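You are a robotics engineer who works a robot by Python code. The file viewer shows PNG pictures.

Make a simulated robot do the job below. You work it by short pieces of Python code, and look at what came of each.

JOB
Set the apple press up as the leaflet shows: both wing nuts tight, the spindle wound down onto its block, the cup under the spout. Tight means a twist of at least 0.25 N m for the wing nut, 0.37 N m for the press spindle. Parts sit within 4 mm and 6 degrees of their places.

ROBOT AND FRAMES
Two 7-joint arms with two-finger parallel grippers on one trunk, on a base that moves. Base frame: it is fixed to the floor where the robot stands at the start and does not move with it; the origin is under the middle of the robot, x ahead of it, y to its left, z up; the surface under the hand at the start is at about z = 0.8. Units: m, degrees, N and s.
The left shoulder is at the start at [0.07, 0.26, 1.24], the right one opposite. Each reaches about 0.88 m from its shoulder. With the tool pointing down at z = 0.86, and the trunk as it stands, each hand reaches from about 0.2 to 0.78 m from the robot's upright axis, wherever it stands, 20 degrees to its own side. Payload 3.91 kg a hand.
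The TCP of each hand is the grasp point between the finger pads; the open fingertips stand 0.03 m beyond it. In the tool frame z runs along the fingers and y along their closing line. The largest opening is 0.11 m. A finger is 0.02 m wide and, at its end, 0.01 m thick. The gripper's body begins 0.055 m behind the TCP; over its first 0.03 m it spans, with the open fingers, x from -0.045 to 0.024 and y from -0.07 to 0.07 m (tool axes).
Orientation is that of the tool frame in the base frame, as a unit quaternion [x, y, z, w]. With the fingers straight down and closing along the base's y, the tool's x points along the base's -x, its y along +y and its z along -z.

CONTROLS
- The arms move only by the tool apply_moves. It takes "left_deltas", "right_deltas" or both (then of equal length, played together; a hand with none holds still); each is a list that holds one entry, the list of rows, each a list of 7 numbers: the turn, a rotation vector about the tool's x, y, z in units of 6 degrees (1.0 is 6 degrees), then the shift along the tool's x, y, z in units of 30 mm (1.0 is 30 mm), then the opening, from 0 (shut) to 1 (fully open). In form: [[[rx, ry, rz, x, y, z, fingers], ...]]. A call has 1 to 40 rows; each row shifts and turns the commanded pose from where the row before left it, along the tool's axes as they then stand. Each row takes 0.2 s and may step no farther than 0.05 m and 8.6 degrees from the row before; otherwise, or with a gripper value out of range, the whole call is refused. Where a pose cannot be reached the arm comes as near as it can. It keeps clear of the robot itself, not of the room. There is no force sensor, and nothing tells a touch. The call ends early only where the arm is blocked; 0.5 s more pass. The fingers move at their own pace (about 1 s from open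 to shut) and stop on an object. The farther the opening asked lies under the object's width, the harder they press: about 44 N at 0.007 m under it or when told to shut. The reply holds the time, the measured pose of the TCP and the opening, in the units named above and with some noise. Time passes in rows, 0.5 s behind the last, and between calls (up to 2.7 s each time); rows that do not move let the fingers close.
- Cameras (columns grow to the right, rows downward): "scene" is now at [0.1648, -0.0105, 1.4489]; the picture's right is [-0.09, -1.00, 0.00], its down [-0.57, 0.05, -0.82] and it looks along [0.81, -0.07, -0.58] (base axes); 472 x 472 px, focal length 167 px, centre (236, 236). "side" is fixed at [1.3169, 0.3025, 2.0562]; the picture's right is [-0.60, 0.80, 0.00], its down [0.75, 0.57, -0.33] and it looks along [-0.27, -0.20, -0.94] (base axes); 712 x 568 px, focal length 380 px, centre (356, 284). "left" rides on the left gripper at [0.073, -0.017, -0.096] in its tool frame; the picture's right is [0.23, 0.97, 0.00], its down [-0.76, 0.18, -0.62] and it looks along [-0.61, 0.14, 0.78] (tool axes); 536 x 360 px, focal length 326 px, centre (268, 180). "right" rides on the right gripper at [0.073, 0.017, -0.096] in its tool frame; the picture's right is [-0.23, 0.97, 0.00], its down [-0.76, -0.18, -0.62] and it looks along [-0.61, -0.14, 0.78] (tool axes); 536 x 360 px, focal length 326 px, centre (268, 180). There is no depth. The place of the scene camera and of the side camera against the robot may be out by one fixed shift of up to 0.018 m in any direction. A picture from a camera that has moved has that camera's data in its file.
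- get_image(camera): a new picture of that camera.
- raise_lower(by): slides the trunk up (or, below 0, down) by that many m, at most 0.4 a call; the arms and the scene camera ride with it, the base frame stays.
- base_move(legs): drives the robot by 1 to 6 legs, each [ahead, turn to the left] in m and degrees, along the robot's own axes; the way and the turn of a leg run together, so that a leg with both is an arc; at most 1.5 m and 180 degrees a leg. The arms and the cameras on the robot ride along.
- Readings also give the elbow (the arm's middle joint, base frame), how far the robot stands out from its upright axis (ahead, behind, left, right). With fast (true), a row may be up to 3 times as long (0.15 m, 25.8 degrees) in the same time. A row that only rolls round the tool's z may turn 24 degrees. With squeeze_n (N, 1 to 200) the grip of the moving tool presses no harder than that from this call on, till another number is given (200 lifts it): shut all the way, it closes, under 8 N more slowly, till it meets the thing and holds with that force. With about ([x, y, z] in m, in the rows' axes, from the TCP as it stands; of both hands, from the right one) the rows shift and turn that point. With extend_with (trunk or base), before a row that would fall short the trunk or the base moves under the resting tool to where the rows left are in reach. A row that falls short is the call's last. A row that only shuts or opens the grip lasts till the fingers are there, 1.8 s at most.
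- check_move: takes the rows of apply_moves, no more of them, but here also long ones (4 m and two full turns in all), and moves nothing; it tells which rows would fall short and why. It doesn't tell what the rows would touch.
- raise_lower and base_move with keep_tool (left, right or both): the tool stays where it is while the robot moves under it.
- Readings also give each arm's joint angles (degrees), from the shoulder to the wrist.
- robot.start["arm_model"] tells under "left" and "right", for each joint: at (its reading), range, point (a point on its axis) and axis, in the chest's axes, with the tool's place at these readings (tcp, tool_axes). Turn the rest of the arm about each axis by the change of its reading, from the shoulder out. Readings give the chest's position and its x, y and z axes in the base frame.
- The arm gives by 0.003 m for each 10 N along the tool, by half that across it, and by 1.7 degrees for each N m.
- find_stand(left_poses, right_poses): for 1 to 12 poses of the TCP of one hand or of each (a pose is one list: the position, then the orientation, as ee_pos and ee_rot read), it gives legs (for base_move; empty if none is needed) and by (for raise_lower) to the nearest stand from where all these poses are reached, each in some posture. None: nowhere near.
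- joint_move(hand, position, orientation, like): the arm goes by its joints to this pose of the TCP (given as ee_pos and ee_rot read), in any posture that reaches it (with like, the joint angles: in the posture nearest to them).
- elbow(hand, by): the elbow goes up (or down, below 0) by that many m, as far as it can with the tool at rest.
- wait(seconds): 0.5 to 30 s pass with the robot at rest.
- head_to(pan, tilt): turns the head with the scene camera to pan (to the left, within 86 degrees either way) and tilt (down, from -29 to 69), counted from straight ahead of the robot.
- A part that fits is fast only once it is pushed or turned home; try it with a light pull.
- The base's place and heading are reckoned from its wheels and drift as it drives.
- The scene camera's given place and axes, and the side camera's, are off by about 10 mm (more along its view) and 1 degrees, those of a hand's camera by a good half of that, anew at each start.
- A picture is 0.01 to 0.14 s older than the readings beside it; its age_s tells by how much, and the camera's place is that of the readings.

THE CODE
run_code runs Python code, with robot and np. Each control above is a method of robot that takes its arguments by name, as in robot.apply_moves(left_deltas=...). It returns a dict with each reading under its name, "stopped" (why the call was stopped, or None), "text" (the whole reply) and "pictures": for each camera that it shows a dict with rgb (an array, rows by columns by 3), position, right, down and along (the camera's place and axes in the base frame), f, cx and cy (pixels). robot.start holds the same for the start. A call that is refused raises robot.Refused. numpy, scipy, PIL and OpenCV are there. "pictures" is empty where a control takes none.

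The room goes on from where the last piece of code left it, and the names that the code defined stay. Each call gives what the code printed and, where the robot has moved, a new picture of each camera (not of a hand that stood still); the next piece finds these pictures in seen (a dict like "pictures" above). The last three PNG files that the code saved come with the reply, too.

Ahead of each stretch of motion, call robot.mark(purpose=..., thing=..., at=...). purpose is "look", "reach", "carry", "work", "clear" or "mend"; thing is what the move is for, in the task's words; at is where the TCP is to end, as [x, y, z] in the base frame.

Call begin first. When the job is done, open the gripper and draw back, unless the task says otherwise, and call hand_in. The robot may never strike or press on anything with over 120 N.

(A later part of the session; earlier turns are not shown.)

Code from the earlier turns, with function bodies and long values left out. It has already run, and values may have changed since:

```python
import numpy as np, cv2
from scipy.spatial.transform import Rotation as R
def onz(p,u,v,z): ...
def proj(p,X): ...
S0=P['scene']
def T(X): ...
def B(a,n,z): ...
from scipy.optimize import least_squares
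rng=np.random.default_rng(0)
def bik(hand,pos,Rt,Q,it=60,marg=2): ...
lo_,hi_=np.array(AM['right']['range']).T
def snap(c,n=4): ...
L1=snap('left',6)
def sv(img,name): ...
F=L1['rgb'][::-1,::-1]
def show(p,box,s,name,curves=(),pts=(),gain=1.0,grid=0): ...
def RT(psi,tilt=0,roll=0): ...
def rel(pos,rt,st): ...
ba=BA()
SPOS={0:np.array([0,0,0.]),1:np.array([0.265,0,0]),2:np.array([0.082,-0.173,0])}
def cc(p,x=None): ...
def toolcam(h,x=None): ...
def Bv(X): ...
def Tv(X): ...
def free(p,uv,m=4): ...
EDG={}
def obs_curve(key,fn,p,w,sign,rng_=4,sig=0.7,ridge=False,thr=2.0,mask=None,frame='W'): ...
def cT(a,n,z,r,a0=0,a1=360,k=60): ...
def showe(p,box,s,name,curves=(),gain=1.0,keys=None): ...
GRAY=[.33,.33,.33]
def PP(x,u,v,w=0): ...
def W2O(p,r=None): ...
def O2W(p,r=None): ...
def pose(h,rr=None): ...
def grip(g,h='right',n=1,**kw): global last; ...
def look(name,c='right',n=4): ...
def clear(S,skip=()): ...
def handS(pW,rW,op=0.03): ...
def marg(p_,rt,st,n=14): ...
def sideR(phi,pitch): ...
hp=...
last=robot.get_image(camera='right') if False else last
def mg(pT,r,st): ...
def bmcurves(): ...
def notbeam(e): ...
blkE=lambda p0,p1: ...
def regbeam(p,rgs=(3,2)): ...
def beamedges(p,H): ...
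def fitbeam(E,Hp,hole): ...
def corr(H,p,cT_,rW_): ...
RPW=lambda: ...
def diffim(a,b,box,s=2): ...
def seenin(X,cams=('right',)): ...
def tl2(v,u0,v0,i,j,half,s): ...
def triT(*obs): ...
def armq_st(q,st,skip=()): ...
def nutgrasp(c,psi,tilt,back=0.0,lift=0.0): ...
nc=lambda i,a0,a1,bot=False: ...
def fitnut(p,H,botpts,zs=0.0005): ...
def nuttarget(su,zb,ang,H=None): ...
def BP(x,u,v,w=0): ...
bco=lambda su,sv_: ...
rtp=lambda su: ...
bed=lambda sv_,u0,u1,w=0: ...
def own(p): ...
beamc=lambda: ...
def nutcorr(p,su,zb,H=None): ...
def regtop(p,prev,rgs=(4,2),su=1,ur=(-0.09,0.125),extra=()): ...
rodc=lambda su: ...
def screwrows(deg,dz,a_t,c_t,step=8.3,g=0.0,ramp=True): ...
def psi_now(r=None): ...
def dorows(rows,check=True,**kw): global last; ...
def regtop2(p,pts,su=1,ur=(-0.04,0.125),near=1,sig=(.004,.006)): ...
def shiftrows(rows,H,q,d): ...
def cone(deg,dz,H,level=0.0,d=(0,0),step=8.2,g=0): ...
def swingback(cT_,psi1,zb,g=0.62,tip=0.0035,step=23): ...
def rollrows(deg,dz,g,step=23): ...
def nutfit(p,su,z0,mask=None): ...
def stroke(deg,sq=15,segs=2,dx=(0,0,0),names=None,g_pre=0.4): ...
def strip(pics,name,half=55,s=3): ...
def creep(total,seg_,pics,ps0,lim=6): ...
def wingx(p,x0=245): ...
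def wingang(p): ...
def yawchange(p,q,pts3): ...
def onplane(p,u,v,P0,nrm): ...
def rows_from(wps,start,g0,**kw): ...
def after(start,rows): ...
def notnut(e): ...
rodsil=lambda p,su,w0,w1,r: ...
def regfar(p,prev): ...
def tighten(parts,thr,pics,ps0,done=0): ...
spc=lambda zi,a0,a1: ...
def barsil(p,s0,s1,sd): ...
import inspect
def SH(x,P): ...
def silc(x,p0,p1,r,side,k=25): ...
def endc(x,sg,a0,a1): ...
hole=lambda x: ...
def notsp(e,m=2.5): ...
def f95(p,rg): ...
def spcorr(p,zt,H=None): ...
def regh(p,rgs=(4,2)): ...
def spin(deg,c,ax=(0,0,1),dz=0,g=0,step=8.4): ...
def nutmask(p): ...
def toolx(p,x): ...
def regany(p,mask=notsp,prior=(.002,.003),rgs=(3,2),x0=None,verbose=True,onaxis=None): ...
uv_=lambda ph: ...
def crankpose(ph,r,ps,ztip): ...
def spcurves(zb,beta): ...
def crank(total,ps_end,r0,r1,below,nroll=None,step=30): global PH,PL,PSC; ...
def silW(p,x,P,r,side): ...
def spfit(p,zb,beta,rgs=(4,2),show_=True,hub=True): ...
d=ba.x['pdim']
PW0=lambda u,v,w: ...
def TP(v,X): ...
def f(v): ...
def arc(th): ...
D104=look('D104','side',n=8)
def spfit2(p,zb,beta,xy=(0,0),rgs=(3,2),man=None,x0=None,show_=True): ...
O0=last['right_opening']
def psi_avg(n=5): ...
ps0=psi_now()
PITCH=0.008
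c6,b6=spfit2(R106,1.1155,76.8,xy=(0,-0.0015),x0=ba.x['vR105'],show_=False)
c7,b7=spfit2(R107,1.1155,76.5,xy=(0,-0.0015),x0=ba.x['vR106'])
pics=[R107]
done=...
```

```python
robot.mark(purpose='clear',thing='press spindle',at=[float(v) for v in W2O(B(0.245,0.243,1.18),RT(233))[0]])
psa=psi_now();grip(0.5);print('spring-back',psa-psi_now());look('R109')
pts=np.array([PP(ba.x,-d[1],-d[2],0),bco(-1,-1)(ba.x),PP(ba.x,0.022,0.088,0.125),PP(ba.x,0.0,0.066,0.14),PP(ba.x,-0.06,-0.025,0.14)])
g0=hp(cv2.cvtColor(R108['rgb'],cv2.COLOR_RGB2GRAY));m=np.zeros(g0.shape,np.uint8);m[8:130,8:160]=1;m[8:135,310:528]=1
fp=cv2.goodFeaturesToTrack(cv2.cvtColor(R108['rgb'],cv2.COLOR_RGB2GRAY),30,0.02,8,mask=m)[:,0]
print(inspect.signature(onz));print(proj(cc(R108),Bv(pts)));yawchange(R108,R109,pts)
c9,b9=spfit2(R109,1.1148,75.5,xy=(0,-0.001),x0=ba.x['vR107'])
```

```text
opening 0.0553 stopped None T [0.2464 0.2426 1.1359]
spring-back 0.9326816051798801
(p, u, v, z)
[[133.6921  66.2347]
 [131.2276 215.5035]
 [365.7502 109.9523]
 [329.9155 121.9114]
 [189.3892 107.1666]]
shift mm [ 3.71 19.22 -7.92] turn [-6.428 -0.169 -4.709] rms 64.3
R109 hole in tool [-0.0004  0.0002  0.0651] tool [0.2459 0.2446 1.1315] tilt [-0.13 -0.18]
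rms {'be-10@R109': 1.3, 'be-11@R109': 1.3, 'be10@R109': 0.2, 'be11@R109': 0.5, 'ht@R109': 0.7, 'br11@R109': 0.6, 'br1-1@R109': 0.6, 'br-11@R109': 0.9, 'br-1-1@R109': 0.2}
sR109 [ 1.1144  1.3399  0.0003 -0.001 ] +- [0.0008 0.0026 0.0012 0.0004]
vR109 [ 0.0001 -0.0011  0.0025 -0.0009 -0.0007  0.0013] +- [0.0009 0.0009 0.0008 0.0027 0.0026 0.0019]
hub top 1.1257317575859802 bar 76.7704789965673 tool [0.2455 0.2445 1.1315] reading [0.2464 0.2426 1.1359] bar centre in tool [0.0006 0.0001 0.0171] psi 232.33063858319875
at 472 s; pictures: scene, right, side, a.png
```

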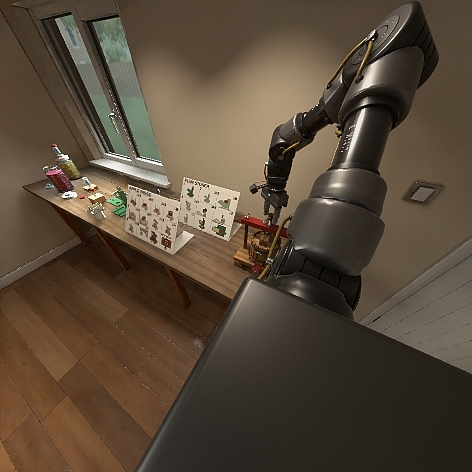

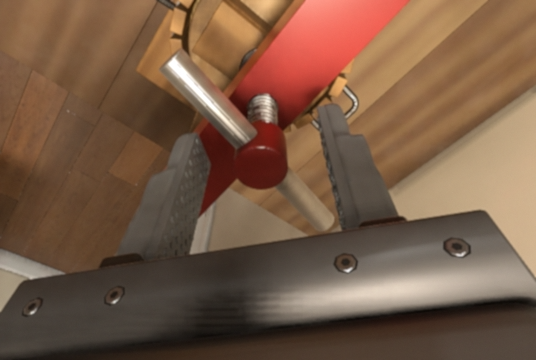

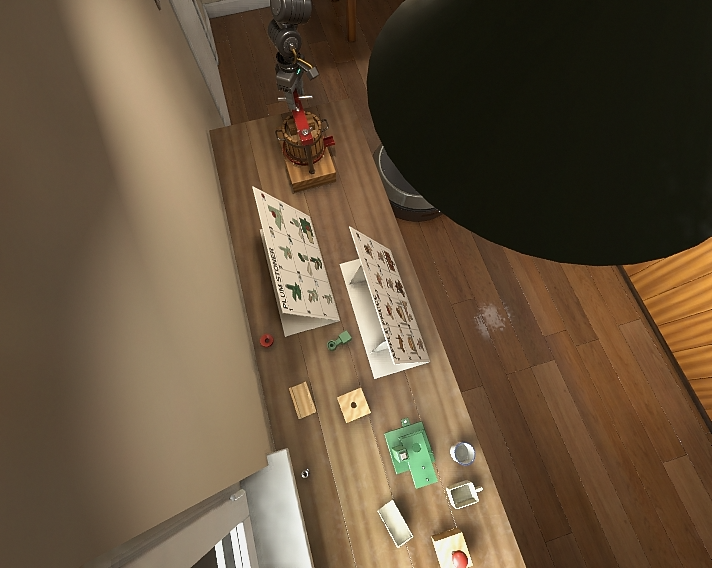

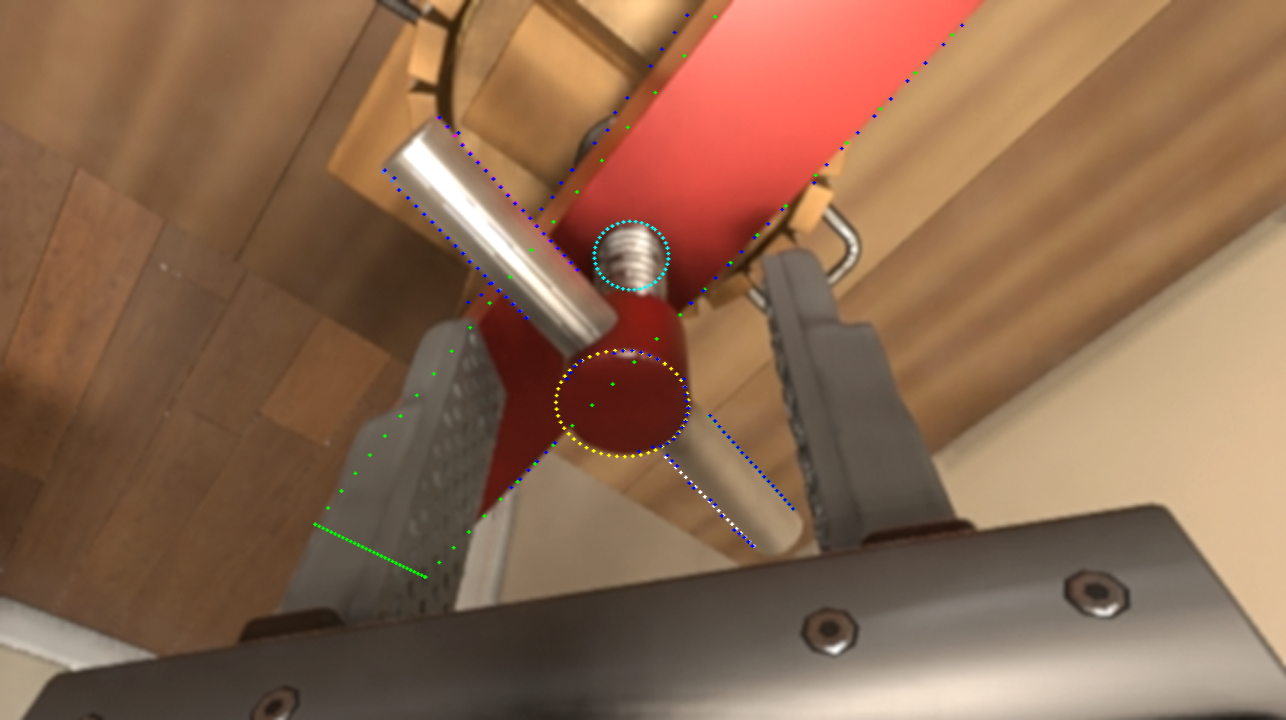

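```python
CUP0=np.array([1.415,0.064,0.83]);print(seenin(CUP0))
ims=[]
for p in (R37,R38,R39,D104):
    uv=proj(cc(p),Bv(CUP0));h=45 if p['cam']!='side' else 36;box=(int(uv[0]-h),int(uv[1]-h),int(uv[0]+h),int(uv[1]+h));print(p['name'],uv,Tv(cc(p)['position']),box)
    ims.append(cv2.resize(show(cc(p),box,6,None,[Bv(cT(1.415,0.064,0.859,0.03))],gain=1.1),(540,540)))
sv(np.vstack([np.hstack(ims[:2]),np.hstack(ims[2:])]),'a.png');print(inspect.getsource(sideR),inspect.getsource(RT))
```

```text
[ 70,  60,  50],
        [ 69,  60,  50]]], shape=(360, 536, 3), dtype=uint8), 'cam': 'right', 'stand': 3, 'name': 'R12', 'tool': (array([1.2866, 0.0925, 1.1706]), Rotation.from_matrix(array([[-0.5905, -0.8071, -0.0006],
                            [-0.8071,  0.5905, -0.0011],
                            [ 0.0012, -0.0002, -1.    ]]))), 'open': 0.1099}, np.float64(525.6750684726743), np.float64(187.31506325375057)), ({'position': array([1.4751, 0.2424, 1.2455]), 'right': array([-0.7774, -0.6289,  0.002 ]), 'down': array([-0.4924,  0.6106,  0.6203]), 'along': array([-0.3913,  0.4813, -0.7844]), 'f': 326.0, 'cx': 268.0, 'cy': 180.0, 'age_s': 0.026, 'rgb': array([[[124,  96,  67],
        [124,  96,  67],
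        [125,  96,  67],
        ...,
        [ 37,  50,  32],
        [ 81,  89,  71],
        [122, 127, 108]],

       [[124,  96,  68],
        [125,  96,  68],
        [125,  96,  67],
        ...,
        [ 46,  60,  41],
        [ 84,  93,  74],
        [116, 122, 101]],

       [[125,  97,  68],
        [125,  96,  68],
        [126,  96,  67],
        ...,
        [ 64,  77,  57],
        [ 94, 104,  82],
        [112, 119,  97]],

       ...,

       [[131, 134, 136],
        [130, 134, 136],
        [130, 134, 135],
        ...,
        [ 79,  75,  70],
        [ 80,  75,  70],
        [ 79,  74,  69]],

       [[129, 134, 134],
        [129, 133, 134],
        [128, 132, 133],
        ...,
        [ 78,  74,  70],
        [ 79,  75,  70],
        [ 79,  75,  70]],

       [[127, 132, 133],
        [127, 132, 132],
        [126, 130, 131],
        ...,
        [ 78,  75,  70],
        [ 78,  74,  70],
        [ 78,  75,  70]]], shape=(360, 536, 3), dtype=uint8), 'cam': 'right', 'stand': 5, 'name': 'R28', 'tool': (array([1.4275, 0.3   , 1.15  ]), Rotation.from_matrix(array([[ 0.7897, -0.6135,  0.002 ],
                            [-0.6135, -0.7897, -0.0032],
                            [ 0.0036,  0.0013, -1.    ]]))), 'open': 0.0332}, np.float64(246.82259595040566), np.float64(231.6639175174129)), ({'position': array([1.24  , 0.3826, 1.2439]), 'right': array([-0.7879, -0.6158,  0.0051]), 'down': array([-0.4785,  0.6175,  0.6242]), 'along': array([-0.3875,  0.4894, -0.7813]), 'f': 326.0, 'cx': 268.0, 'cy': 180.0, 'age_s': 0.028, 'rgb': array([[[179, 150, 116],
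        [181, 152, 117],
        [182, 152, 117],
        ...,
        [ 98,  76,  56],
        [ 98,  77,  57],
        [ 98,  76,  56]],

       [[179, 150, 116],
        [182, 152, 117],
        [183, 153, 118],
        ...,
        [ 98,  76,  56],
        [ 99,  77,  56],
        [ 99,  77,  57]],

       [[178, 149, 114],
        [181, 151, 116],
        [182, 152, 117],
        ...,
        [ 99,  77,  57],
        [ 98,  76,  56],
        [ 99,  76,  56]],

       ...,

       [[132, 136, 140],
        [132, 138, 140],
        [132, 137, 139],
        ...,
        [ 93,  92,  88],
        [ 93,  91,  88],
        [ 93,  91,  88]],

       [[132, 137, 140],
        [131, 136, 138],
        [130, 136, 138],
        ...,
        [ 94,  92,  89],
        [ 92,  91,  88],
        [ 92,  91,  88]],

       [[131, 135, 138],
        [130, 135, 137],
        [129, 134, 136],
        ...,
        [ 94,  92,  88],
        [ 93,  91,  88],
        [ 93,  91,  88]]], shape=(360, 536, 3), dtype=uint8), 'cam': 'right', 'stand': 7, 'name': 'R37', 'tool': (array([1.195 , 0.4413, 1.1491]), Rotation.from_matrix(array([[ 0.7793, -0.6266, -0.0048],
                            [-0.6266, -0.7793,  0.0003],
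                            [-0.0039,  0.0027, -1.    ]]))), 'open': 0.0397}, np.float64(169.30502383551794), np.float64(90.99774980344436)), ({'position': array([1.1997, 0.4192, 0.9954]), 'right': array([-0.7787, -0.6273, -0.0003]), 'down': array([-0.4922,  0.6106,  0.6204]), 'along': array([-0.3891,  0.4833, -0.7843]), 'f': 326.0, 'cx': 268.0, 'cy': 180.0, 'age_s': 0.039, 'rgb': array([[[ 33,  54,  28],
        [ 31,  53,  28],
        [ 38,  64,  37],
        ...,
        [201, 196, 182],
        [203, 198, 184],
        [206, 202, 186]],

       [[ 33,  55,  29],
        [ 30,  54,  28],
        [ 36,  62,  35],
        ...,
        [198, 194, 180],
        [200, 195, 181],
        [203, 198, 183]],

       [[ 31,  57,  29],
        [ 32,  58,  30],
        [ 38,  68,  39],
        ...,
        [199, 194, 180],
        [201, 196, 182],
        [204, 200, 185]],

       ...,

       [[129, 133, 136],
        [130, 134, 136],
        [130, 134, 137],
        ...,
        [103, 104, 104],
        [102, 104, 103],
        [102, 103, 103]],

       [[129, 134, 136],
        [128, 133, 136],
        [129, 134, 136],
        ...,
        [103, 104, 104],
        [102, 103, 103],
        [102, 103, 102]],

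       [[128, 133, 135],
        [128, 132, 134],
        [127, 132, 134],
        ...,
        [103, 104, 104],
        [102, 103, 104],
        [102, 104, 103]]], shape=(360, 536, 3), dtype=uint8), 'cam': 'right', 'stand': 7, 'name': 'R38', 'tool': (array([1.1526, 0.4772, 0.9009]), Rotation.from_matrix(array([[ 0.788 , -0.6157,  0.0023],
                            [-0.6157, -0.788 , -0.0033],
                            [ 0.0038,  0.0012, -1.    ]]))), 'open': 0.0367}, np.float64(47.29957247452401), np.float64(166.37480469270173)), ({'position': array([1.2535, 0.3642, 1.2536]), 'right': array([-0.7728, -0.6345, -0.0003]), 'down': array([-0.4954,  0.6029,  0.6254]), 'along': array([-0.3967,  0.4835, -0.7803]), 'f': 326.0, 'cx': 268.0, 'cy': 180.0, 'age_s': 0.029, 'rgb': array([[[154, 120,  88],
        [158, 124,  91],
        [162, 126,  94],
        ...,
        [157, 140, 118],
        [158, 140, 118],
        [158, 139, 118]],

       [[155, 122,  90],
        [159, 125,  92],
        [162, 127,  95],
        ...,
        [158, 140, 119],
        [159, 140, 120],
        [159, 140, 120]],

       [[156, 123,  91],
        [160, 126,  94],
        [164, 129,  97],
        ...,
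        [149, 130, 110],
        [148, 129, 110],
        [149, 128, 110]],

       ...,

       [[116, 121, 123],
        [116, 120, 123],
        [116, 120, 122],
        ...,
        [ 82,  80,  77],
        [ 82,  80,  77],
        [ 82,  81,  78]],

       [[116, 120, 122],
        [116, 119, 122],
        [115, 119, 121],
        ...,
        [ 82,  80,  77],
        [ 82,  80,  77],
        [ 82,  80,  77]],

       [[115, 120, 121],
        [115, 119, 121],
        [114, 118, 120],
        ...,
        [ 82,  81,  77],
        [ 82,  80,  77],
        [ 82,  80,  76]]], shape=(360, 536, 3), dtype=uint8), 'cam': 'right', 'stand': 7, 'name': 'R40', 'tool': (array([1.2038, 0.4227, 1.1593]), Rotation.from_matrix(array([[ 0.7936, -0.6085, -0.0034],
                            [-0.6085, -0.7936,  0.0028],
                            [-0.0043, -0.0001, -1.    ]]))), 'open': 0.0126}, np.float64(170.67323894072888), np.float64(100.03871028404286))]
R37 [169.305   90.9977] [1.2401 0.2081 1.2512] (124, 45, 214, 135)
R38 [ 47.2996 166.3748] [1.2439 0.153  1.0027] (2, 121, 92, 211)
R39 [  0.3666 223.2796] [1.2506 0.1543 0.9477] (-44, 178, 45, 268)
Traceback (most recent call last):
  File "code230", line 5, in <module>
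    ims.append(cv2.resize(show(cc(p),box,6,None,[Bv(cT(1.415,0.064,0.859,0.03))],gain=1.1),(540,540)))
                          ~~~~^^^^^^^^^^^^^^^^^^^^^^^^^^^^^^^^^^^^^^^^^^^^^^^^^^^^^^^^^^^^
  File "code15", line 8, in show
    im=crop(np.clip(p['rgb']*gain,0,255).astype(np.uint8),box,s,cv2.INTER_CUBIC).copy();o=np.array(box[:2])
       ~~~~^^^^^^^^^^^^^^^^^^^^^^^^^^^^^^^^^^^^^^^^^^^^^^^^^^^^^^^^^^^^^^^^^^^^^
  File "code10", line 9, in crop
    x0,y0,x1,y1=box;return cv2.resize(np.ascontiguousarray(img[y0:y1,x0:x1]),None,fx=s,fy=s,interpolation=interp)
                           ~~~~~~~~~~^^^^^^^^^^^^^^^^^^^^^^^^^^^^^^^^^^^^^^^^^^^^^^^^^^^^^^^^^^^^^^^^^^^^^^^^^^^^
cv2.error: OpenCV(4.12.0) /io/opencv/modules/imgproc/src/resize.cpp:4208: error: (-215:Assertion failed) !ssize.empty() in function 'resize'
at 472 s; pictures: none, as the robot has not moved
```

```python
ims=[]
for p in (R37,R38,R40,D104):
    uv=proj(cc(p),Bv(CUP0));h=45 if p['cam']!='side' else 36;box=(int(uv[0]-h),int(uv[1]-h),int(uv[0]+h),int(uv[1]+h));print(p['name'],uv,Tv(cc(p)['position']),box)
    ims.append(cv2.resize(show(cc(p),box,6,None,[Bv(cT(1.415,0.064,0.859,0.03))],gain=1.1),(540,540)))
sv(np.vstack([np.hstack(ims[:2]),np.hstack(ims[2:])]),'a.png');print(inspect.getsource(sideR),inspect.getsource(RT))
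print([k for k in ba.x if not k.startswith(('vR','st','sR'))])
```

```text
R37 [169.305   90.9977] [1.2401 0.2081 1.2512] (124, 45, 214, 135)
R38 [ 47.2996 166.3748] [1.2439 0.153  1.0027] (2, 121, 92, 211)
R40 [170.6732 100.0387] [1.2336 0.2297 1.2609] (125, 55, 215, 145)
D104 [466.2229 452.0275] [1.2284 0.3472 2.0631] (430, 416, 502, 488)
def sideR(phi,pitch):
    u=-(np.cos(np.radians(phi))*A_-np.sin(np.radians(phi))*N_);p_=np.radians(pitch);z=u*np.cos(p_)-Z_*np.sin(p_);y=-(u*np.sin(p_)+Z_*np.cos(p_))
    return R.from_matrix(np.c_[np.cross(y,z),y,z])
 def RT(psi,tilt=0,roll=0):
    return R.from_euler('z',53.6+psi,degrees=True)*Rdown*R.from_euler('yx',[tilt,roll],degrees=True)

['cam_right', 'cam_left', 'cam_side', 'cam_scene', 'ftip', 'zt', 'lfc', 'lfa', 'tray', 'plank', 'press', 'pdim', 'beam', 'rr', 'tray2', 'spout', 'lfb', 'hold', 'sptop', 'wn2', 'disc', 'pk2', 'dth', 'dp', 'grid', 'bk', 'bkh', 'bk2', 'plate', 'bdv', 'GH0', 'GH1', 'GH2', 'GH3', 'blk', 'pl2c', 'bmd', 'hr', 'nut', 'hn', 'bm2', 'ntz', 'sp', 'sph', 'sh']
at 472 s; pictures: a.png
```

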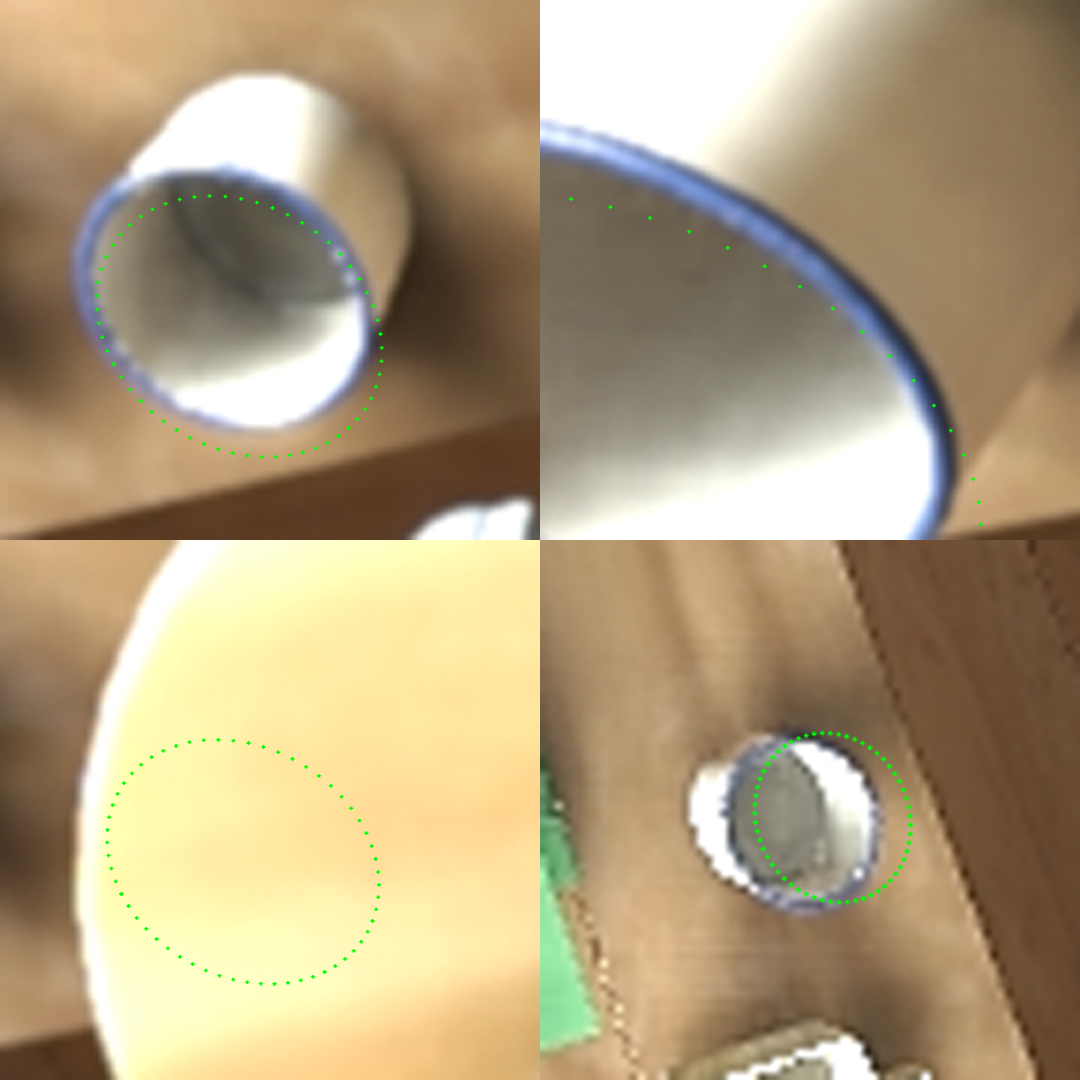

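```python
ba.add('cup',[1.415,0.072,0.031,0.857,0.027],[.01,.01,.004,.006,.004])
rim=lambda a0=0,a1=355:(lambda x:cT(x['cup'][0],x['cup'][1],x['cup'][3],x['cup'][2]-0.001,a0,a1,60))
bot=lambda a0,a1:(lambda x:cT(x['cup'][0],x['cup'][1],0.7995,x['cup'][4],a0,a1,30))
for rg in(5,3,2):
    for p in(R37,R38,D104): obs_curve('rim',rim(),p,[-1,0,1],1,rg if p is not R38 else 2*rg,ridge=True,thr=0.5,sig=0.7 if p is not D104 else 1.5)
    obs_curve('cbot',bot(150,290),R37,GRAY,0,rg);obs_curve('cbot',bot(170,270),R38,GRAY,0,2*rg)
    ba.solve(['cup'],[k for k in ba.obs if k.startswith(('rim@','cbot@'))],verbose=rg==2)
ba.p('cup')
a_=showe(R37,(124,45,214,135),6,None,[rim()(ba.x),bot(0,355)(ba.x)],keys=('rim','cbot'));b_=showe(R38,(0,60,180,240),3,None,[rim()(ba.x),bot(0,355)(ba.x)],keys=('rim','cbot'))
sv(np.hstack([a_,b_]),'a.png');print(ba.x['spout'],ba.x['sptop'],ba.x['pdim'])
```

```text
rms {'rim@R37': 0.7, 'rim@R38': 2.2, 'rim@D104': 0.3, 'cbot@R37': 0.6, 'cbot@R38': 1.5}
cup [1.4167 0.0713 0.0322 0.8596 0.0277] +- [0.0005 0.0004 0.0002 0.0005 0.0005]
[0.1169 0.0158 0.0127] [0.9072] [0.1083 0.1339 0.084  0.0572 0.0112 0.2154]
at 472 s; pictures: a.png
```

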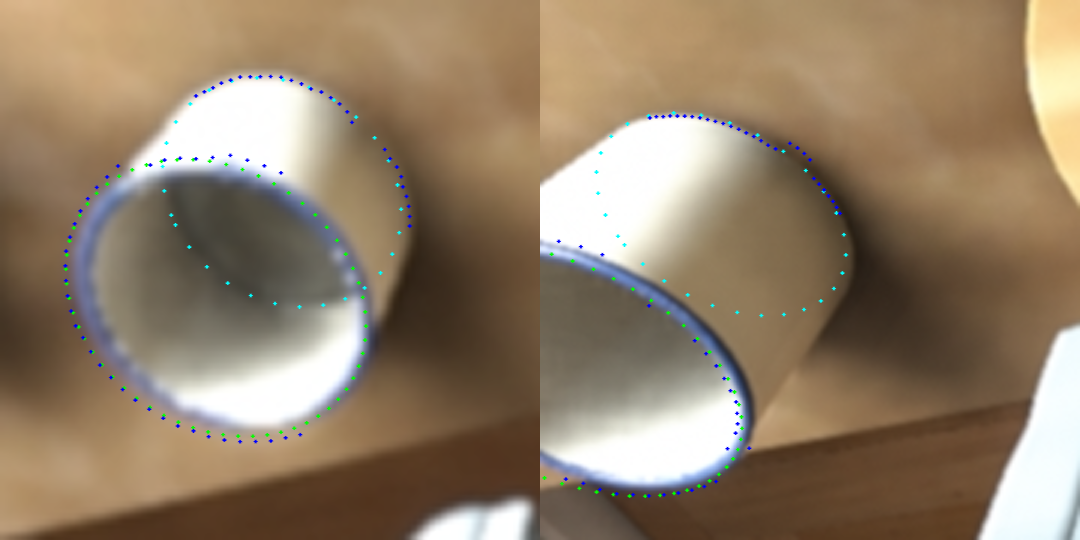

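```python
from scipy.ndimage import map_coordinates
def obs_blue(key,fn,p,rg,sig=0.5,thr=12,frame='W',mask=None):
    pj=(lambda x:proj(cc(p,x),Bv(fn(x)))) if frame=='W' else (lambda x:proj(toolcam(p['cam'],x),fn(x)))
    uv=pj(ba.x);tg=np.gradient(uv,axis=0);tg/=np.linalg.norm(tg,axis=1,keepdims=True);nr=np.stack([-tg[:,1],tg[:,0]],1)
    im=p['rgb'].astype(float);bl=im[...,2]-im[...,0];s=np.arange(-rg,rg+.01,0.25);Q=uv[:,None]+nr[:,None]*s[None,:,None]
    v=map_coordinates(bl,[Q[...,1]-0.5,Q[...,0]-0.5],order=1,mode='nearest');mx=v.max(1);w=np.maximum(v-np.maximum(mx[:,None]*0.5,0),0)
    ok=(mx>thr)&(w[:,0]==0)&(w[:,-1]==0);e=uv+nr*((w*s).sum(1)/(w.sum(1)+1e-9))[:,None];ok&=free(p,e)
    if mask is not None: ok&=mask(e)
    k=f'{key}@{p["name"]}';EDG[k]=(p,e[ok])
    if ok.sum()==0: ba.obs.pop(k,None);print('none',k);return
    sg=sig*max(1,np.sqrt(ok.sum()/12));ba.obs[k]=lambda x:np.sum((pj(x)-e)*nr,1)[ok]/sg
for rg in(6,4):
    obs_blue('rim',rim(),R37,rg,thr=4);obs_blue('rim',rim(),R38,2*rg);obs_blue('rim',rim(),D104,3,sig=1.5,thr=4)
    obs_curve('cbot',bot(170,290),R37,GRAY,0,rg/2);obs_curve('cbot',bot(200,270),R38,GRAY,0,rg)
    ba.solve(['cup'],[k for k in ba.obs if k.startswith(('rim@','cbot@'))],verbose=rg==4)
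ba.p('cup')
a_=showe(R37,(124,45,214,135),6,None,[rim()(ba.x),bot(0,355)(ba.x)],keys=('rim','cbot'));b_=showe(R38,(0,60,180,240),3,None,[rim()(ba.x),bot(0,355)(ba.x)],keys=('rim','cbot'))
sv(np.hstack([a_,b_]),'a.png')
import glob,os;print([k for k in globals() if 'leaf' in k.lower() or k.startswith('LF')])
```

```text
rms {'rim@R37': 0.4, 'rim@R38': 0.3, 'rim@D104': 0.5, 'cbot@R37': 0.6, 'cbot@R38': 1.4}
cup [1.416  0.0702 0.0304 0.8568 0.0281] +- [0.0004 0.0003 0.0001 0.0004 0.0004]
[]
at 472 s; pictures: a.png
```

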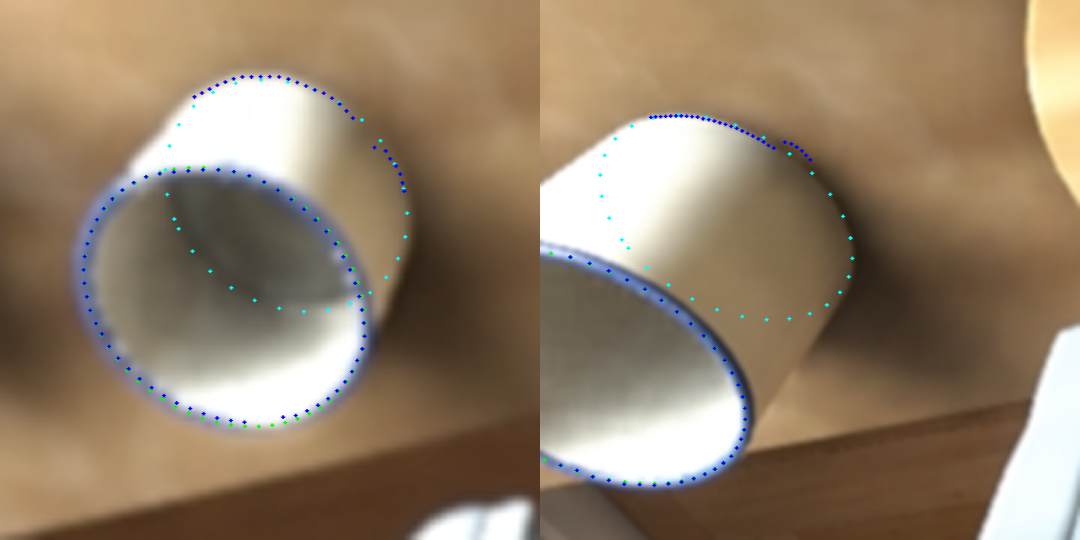

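```python
LC=np.array([0.93,0.135,0.93])
for p,u,v in seenin(LC): print(p['name'],p['cam'],round(u),round(v),round(float(np.linalg.norm(Tv(cc(p)['position'])-LC)),2),Tv(cc(p)['position']))
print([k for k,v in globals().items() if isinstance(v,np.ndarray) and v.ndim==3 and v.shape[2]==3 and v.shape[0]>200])
print(sorted(glob.glob('*.png')))
```

```text
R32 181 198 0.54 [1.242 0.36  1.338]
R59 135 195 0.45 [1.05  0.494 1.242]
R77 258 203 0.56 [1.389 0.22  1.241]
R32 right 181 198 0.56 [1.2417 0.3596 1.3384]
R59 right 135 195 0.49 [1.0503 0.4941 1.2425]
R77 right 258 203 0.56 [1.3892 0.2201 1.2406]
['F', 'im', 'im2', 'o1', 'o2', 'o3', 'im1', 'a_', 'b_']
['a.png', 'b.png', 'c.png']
at 472 s; pictures: none, as the robot has not moved
```

```python
for k,p in list(globals().items()):
    if isinstance(p,dict) and 'rgb' in p and 'position' in p and 'stand' in p:
        try: c_=cc(p)
        except Exception as e: continue
        cam=Tv(c_['position']);dv=B(*LC)-c_['position']
        if dv@c_['along']>0 and cam[1]<0.05:
            uv=proj(c_,Bv(LC))
            if 0<uv[0]<p['rgb'].shape[1] and 0<uv[1]<p['rgb'].shape[0]: print(k,p['cam'],uv.round(),round(float(np.linalg.norm(dv)),2),cam)
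print(ba.x['lfa'],ba.x['lfb'],ba.x['lfc'],F.shape)
```

```text
S0 scene [187. 231.] 0.98 [ 0.2894 -0.396   1.4489]
L1 left [258. 113.] 0.44 [ 0.9263 -0.213   1.1999]
S12 scene [310. 288.] 0.66 [ 1.0206 -0.2577  1.45  ]
S17 scene [314. 279.] 0.62 [ 1.0181 -0.2584  1.3983]
S24 scene [180. 202.] 1.13 [ 0.1907 -0.5181  1.4736]
c_ scene [333. 298.] 0.75 [ 1.1037 -0.3025  1.5156]
Ssp scene [331. 304.] 0.74 [ 1.1113 -0.2713  1.5156]
Ssp2 scene [331. 304.] 0.74 [ 1.1112 -0.271   1.5156]
S103 scene [148. 220.] 1.1 [ 0.1111 -0.3179  1.5151]
[0.719  0.0551 0.7956] [1.1306 0.2559 0.802 ] [0.4936 0.2999 0.8048] (360, 536, 3)
at 472 s; pictures: none, as the robot has not moved
```

```python
c_=cc(L1);o=np.array([0.714,0.055,0.80]);eu=np.array([0.425,0,0]);ev=np.array([0,0.160,0.267])
U,V=np.meshgrid(np.linspace(-0.02,1.02,1400),np.linspace(1.02,-0.02,1020));X=o+U[...,None]*eu+V[...,None]*ev
uv=proj(c_,Bv(X.reshape(-1,3))).reshape(*U.shape,2).astype(np.float32)-0.5
LEAF=cv2.remap(L1['rgb'],uv[...,0],uv[...,1],cv2.INTER_CUBIC);sv(LEAF,'a.png')
```

```text
at 472 s; pictures: a.png
```

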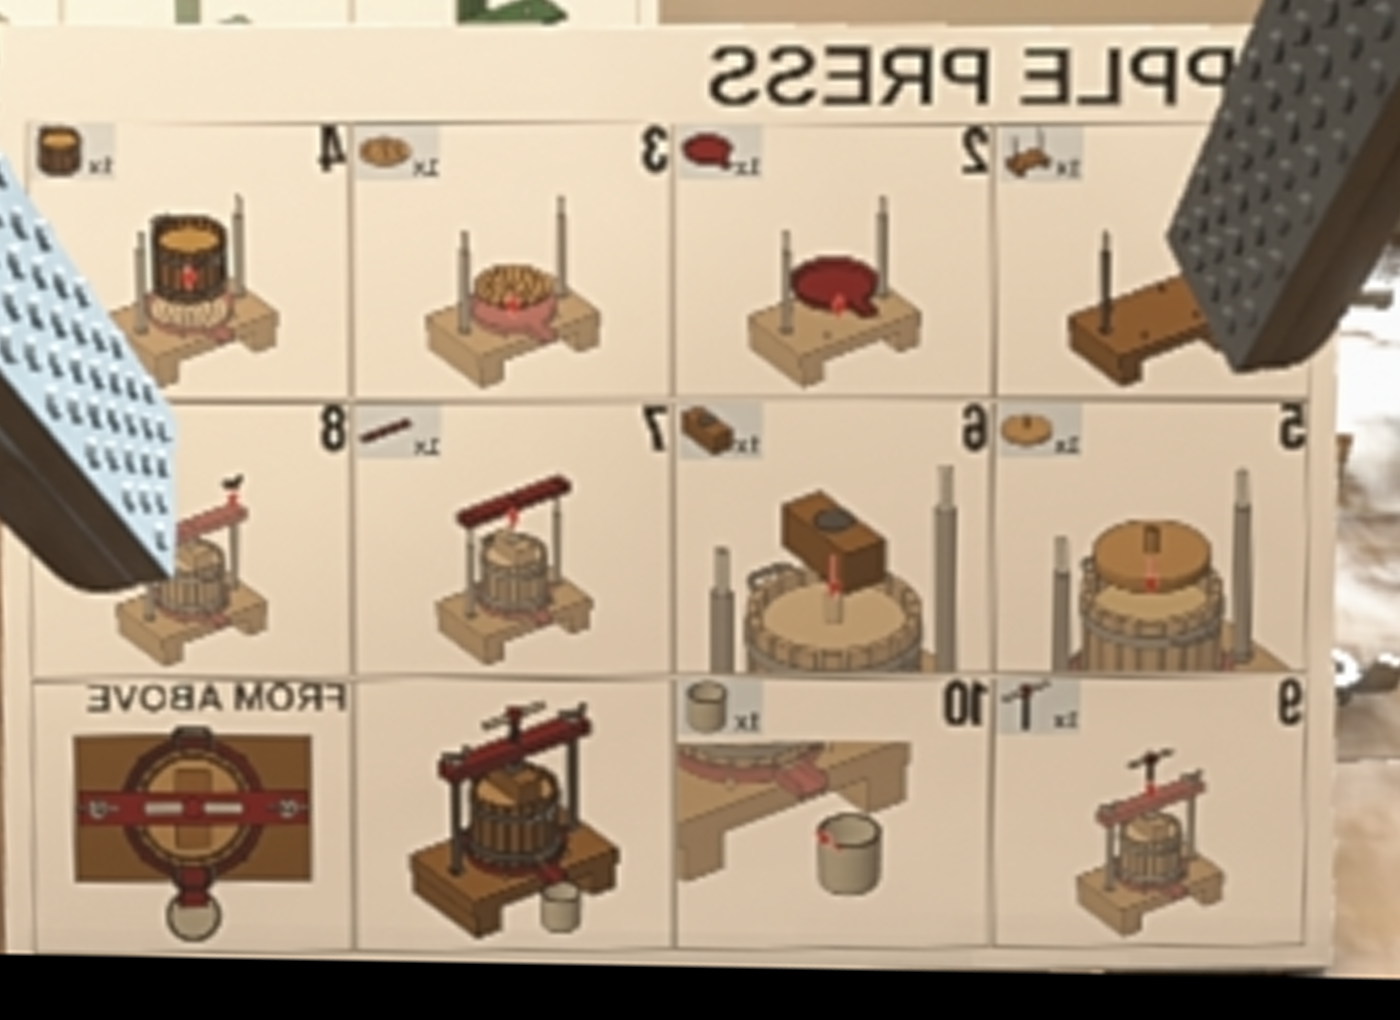

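```python
Z=cv2.resize(LEAF[700:960,50:340],None,fx=4,fy=4,interpolation=cv2.INTER_CUBIC);sv(Z,'a.png')
g=LEAF.astype(float).mean(2)
def edge_(prof,i0,i1):
    dp=np.abs(np.gradient(prof))[i0:i1];w=np.maximum(dp-0.4*dp.max(),0);return i0+(w*np.arange(len(w))).sum()/w.sum()
for x in (90,110,280,298): print(x,edge_(g[:,x-3:x+4].mean(1),725,748).round(1),edge_(g[:,x-3:x+4].mean(1),872,895).round(1))
for y in (750,770,850,870): print(y,edge_(g[y-3:y+4].mean(0),65,88).round(1),edge_(g[y-3:y+4].mean(0),300,324).round(1))
t=np.radians(np.arange(-25,206,6));c0=np.array([193.5,915.]);pts=[]
for a in t:
    rr_=np.arange(18,33,0.25);Q=c0+rr_[:,None]*[np.cos(a),np.sin(a)];v=map_coordinates(g,[Q[:,1],Q[:,0]],order=1);w=np.maximum(v.min()+0.5*(v.max()-v.min())*0.6-v,0);pts.append(c0+(w*rr_).sum()/w.sum()*np.array([np.cos(a),np.sin(a)]))
pts=np.array(pts);s=least_squares(lambda v:np.linalg.norm(pts-v[:2],axis=1)-v[2],[*c0,25]);print(s.x,s.fun.std())
print(g[895:915,188:199].mean(1).round())
```

```text
90 735.1 882.3
110 733.9 882.6
280 734.2 881.4
298 734.4 881.6
750 72.7 311.3
770 73.4 311.7
850 73.1 311.7
870 73.7 311.3
[193.3127 914.6275  24.1545] 0.23462541247278448
[ 59.  59.  59.  58.  55.  52.  51.  53.  55.  58.  65.  80.  95. 110. 125. 135. 139. 139. 138. 139.]
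at 472 s; pictures: a.png
```

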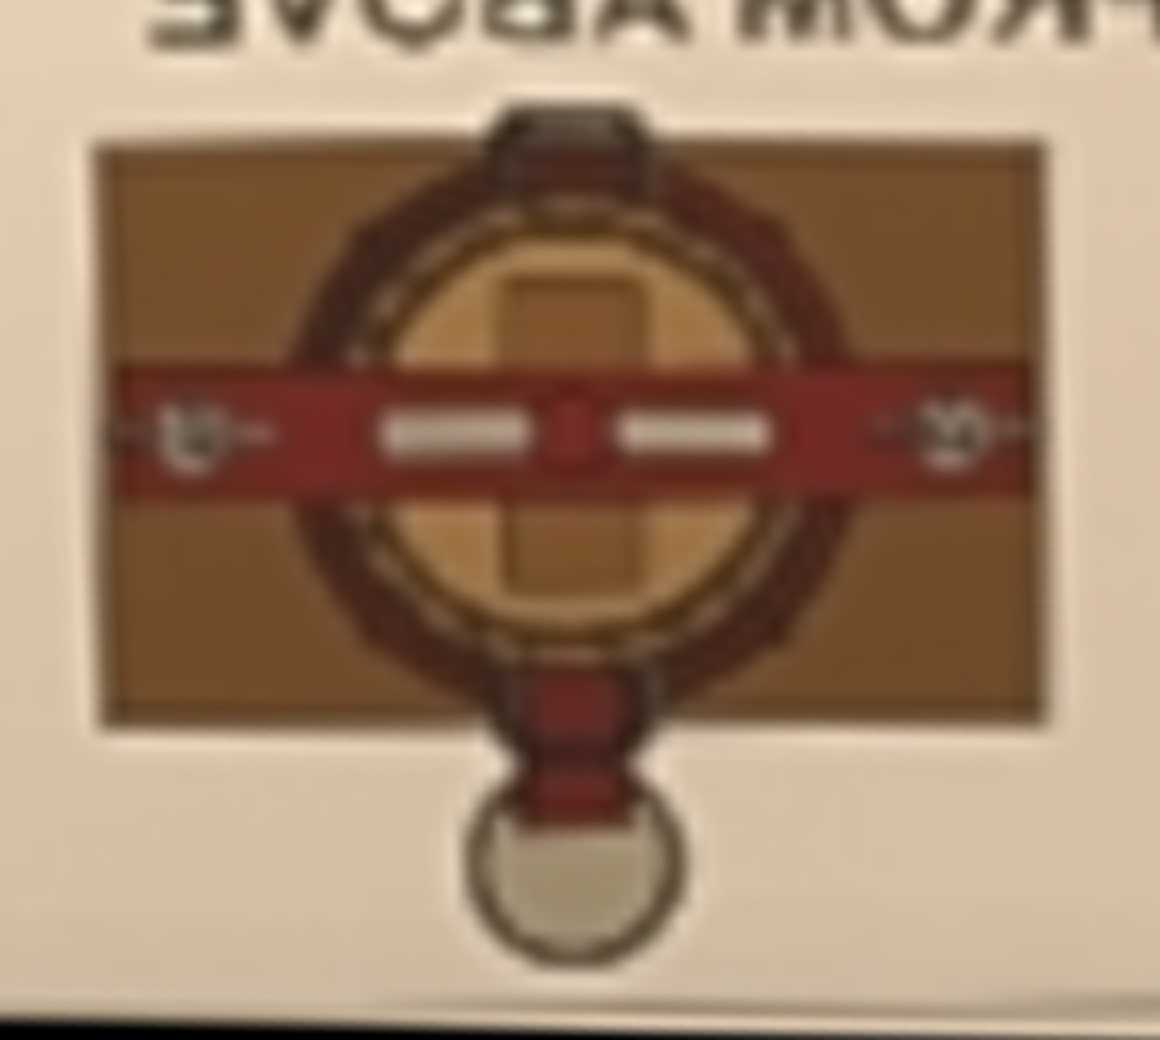

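```python
print({k:np.round(T(O2W(v))[:2],2).tolist() for k,v in SPOS.items()} if isinstance(SPOS,dict) else SPOS)
for ch in(1.32,1.15):
  for lane in(-0.43,-0.50,-0.56):
    for x in(0.15,0.28,0.4):
        print(ch,lane,x,[[mg((1.416,n_,z_),RT(90,t),(1.416-x,lane,-0.9,ch)) for n_,z_ in((0.07,0.838),(0.0,0.90),(0.12,0.84))] for t in(50,60)])
```

```text
{0: [0.18, -0.53], 1: [0.35, -0.32], 2: [0.1, -0.35], 3: [0.91, -0.39], 4: [0.07, -0.6], 5: [1.02, -0.37], 6: [0.09, -0.34], 7: [1.01, -0.51], 8: [0.12, -0.33], 9: [0.86, -0.34], 10: [0.18, -0.39], 11: [1.11, -0.48], 12: [-0.07, -0.42], 13: [1.01, -0.38], 14: [0.0, -0.41]}
1.32 -0.43 0.15 [[(-1, None), (-1, None), (15, -19)], [(-1, None), (-1, None), (-1, None)]]
1.32 -0.43 0.28 [[(-1, None), (-1, None), (-1, None)], [(-1, None), (-1, None), (-1, None)]]
1.32 -0.43 0.4 [[(-1, None), (-1, None), (-1, None)], [(-1, None), (-1, None), (-1, None)]]
1.32 -0.5 0.15 [[(17, -43), (-1, None), (-1, None)], [(-1, None), (-1, None), (-1, None)]]
1.32 -0.5 0.28 [[(-1, None), (-1, None), (-1, None)], [(6, -60), (-1, None), (-1, None)]]
1.32 -0.5 0.4 [[(-1, None), (-1, None), (-1, None)], [(-1, None), (-1, None), (-1, None)]]
1.32 -0.56 0.15 [[(16, 16), (-1, None), (33, 3)], [(16, 8), (-1, None), (27, 12)]]
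1.32 -0.56 0.28 [[(-1, None), (-1, None), (27, -9)], [(-1, None), (-1, None), (-1, None)]]
1.32 -0.56 0.4 [[(-1, None), (-1, None), (-1, None)], [(-1, None), (-1, None), (-1, None)]]
1.15 -0.43 0.15 [[(-1, None), (-1, None), (-1, None)], [(-1, None), (-1, None), (-1, None)]]
1.15 -0.43 0.28 [[(-1, None), (-1, None), (-1, None)], [(-1, None), (-1, None), (-1, None)]]
1.15 -0.43 0.4 [[(-1, None), (-1, None), (-1, None)], [(-1, None), (-1, None), (-1, None)]]
1.15 -0.5 0.15 [[(-1, None), (-1, None), (-1, None)], [(-1, None), (-1, None), (-1, None)]]
1.15 -0.5 0.28 [[(-1, None), (-1, None), (-1, None)], [(-1, None), (-1, None), (-1, None)]]
1.15 -0.5 0.4 [[(-1, None), (-1, None), (-1, None)], [(-1, None), (-1, None), (-1, None)]]
1.15 -0.56 0.15 [[(-1, None), (-1, None), (11, 68)], [(-1, None), (-1, None), (11, -56)]]
1.15 -0.56 0.28 [[(-1, None), (-1, None), (6, 63)], [(-1, None), (-1, None), (-1, None)]]
1.15 -0.56 0.4 [[(-1, None), (-1, None), (-1, None)], [(-1, None), (-1, None), (-1, None)]]
at 472 s; pictures: none, as the robot has not moved
```

```python
print(lo_,hi_)
import time;t0=time.time()
def mg2(pT,r,st,n=16):
    m,q=marg(B(*pT),r,st,n=n);return (round(float(m)),None if q is None else q.round().astype(int).tolist())
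for ch in(1.32,1.20):
  for lane in(-0.56,-0.64):
    for x in(0.0,0.15,0.3):
        print(ch,lane,x,[mg2((1.416,0.07,0.838),RT(ps,t),(1.416-x,lane,-0.9,ch)) for ps,t in((90,48),(105,48))])
print(time.time()-t0)
```

```text
[ -66.  -23. -147.    2.  -84. -115. -172.] [170. 147. 147. 144.  84. 115. 172.]
1.32 -0.56 0.0 [(4, [38, 62, -143, 111, -74, -82, 96]), (5, [-56, 65, -48, 108, 79, -54, -87])]
1.32 -0.56 0.15 [(15, [-32, 65, -13, 111, -69, -83, 20]), (21, [-10, 76, -82, 112, 63, -74, -74])]
1.32 -0.56 0.3 [(4, [58, 60, -113, 95, -80, -57, 55]), (28, [41, 71, -93, 103, -56, -71, 17])]
1.32 -0.64 0.0 [(40, [-11, 85, -94, 104, 26, -65, -13]), (24, [-31, 80, -84, 98, 60, -56, -46])]
1.32 -0.64 0.15 [(41, [13, 84, -82, 103, -32, -65, 12]), (40, [-16, 85, -68, 104, 20, -62, -34])]
1.32 -0.64 0.3 [(31, [0, 66, -29, 88, -53, -70, -9]), (50, [24, 78, -77, 94, -24, -61, -17])]
1.2 -0.56 0.0 [(10, [-35, 93, -54, 134, -65, -89, 65]), (4, [44, 86, -143, 131, -80, -105, 78])]
1.2 -0.56 0.15 [(3, [58, 91, -144, 133, 69, -92, -73]), (10, [-53, 105, -25, 134, -39, -81, 29])]
1.2 -0.56 0.3 [(-1, None), (-1, None)]
1.2 -0.64 0.0 [(23, [-41, 101, -80, 121, 50, -64, -22]), (4, [87, 143, -143, 120, 15, -42, -81])]
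1.2 -0.64 0.15 [(24, [15, 98, -72, 120, -57, -63, 29]), (22, [-41, 110, -56, 122, 22, -64, -17])]
1.2 -0.64 0.3 [(3, [82, 79, -119, 104, -81, -53, 36]), (28, [80, 89, -118, 110, -56, -60, 2])]
1.2601287364959717
at 472 s; pictures: none, as the robot has not moved
```

```python
for uv in((625,268),(660,335),(712,428)): print(uv,onz(D104,*uv,0.0))
print('left arm',T(O2W(last['left_elbow'])),T(O2W(last['left_ee_pos'])),last['stands out'])
for ch in(1.32,1.42):
  for lane in(-0.50,-0.55):
    for x in(0.25,0.35,0.45):
        print(ch,lane,x,[min(mg2((1.416,n_,z_),RT(ps,t),(1.416-x,lane,-0.9,ch),n=24)[0] for n_,z_ in((0.07,0.838),(0.02,0.89),(0.12,0.84))) for ps,t in((90,45),(100,45),(110,45),(120,45))])
sv(np.hstack([S0['rgb'],S24['rgb']]),'a.png')
```

```text
(625, 268) [-0.2811  1.0584  0.    ]
(660, 335) [-0.0255  1.3747  0.    ]
(712, 428) [0.2726 1.7703 0.    ]
left arm [ 0.2417 -0.9539  1.5215] [ 0.5243 -0.7497  1.2277] [0.578, 0.284, 0.622, 0.712]
1.32 -0.5 0.25 [-1, -1, 14, 13]
1.32 -0.5 0.35 [-1, -1, -1, 22]
1.32 -0.5 0.45 [-1, -1, -1, -1]
1.32 -0.55 0.25 [-1, -1, 19, 3]
1.32 -0.55 0.35 [-1, -1, -1, -1]
1.32 -0.55 0.45 [-1, -1, -1, -1]
1.42 -0.5 0.25 [-1, -1, 27, -1]
1.42 -0.5 0.35 [-1, -1, -1, -1]
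1.42 -0.5 0.45 [-1, -1, -1, -1]
1.42 -0.55 0.25 [-1, 31, 37, 36]
1.42 -0.55 0.35 [-1, -1, -1, 44]
1.42 -0.55 0.45 [-1, -1, -1, -1]
at 472 s; pictures: a.png
```

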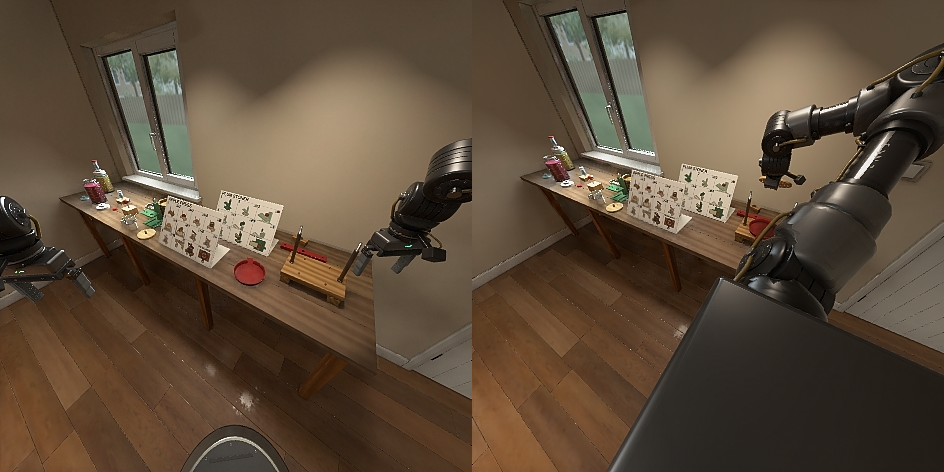

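```python
def mg3(pT,r,st,n=40):
    Q=np.array([20,78,-78,105,-25,-65,-15])+rng.normal(0,1,(n,7))*[30,12,25,12,35,12,35]
    Q,ok,_=bik('right',*[np.array(v) for v in rel(B(*pT),r,st)],Q,it=50,marg=2)
    if not ok.any(): return -1,None
    Q=Q[ok];m=np.minimum(Q-lo_,hi_-Q).min(1);return int(m.max()),Q[m.argmax()].round().astype(int).tolist()
for ch in(1.32,1.42):
  for lane in(-0.47,-0.50):
    for x in(0.15,0.25,0.35,0.45):
        print(ch,lane,x,[min(mg3((1.416,n_,z_),RT(ps,t),(1.416-x,lane,-0.9,ch))[0] for n_,z_ in((0.07,0.838),(0.02,0.88),(0.12,0.84))) for ps,t in((90,45),(100,45),(110,45),(120,45))])
```

```text
1.32 -0.47 0.15 [6, 8, 2, 8]
1.32 -0.47 0.25 [2, 8, 13, 12]
1.32 -0.47 0.35 [-1, 7, 14, 22]
1.32 -0.47 0.45 [5, 10, 16, 24]
1.32 -0.5 0.15 [11, 10, 10, 11]
1.32 -0.5 0.25 [6, 13, 16, 15]
1.32 -0.5 0.35 [5, 11, 19, 25]
1.32 -0.5 0.45 [7, 13, 20, 28]
1.42 -0.47 0.15 [15, 18, 17, 15]
1.42 -0.47 0.25 [14, 19, 23, 26]
1.42 -0.47 0.35 [15, 20, 26, 33]
1.42 -0.47 0.45 [18, 25, 32, 40]
1.42 -0.5 0.15 [20, 23, 23, 17]
1.42 -0.5 0.25 [18, 23, 28, 21]
1.42 -0.5 0.35 [18, 24, 32, 39]
1.42 -0.5 0.45 [23, 30, 37, 45]
at 472 s; pictures: none, as the robot has not moved
```

```python
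a_=show(cc(R37),(70,60,250,220),4,None,[Bv(rim()(ba.x))],gain=1.1);b_=show(cc(D104),(420,425,510,525),6.4,None,[Bv(rim()(ba.x))],gain=1.2)
sv(np.hstack([a_,b_[:640]]),'a.png');print(a_.shape,b_.shape)
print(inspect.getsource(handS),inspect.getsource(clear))
```

```text
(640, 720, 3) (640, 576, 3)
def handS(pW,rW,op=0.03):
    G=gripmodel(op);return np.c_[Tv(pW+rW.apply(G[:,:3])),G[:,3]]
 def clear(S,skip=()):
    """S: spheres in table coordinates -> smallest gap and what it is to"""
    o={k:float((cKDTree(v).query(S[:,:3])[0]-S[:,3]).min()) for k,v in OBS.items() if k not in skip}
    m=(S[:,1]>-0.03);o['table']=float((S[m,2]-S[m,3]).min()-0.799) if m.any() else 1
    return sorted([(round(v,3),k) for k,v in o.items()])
at 472 s; pictures: a.png
```

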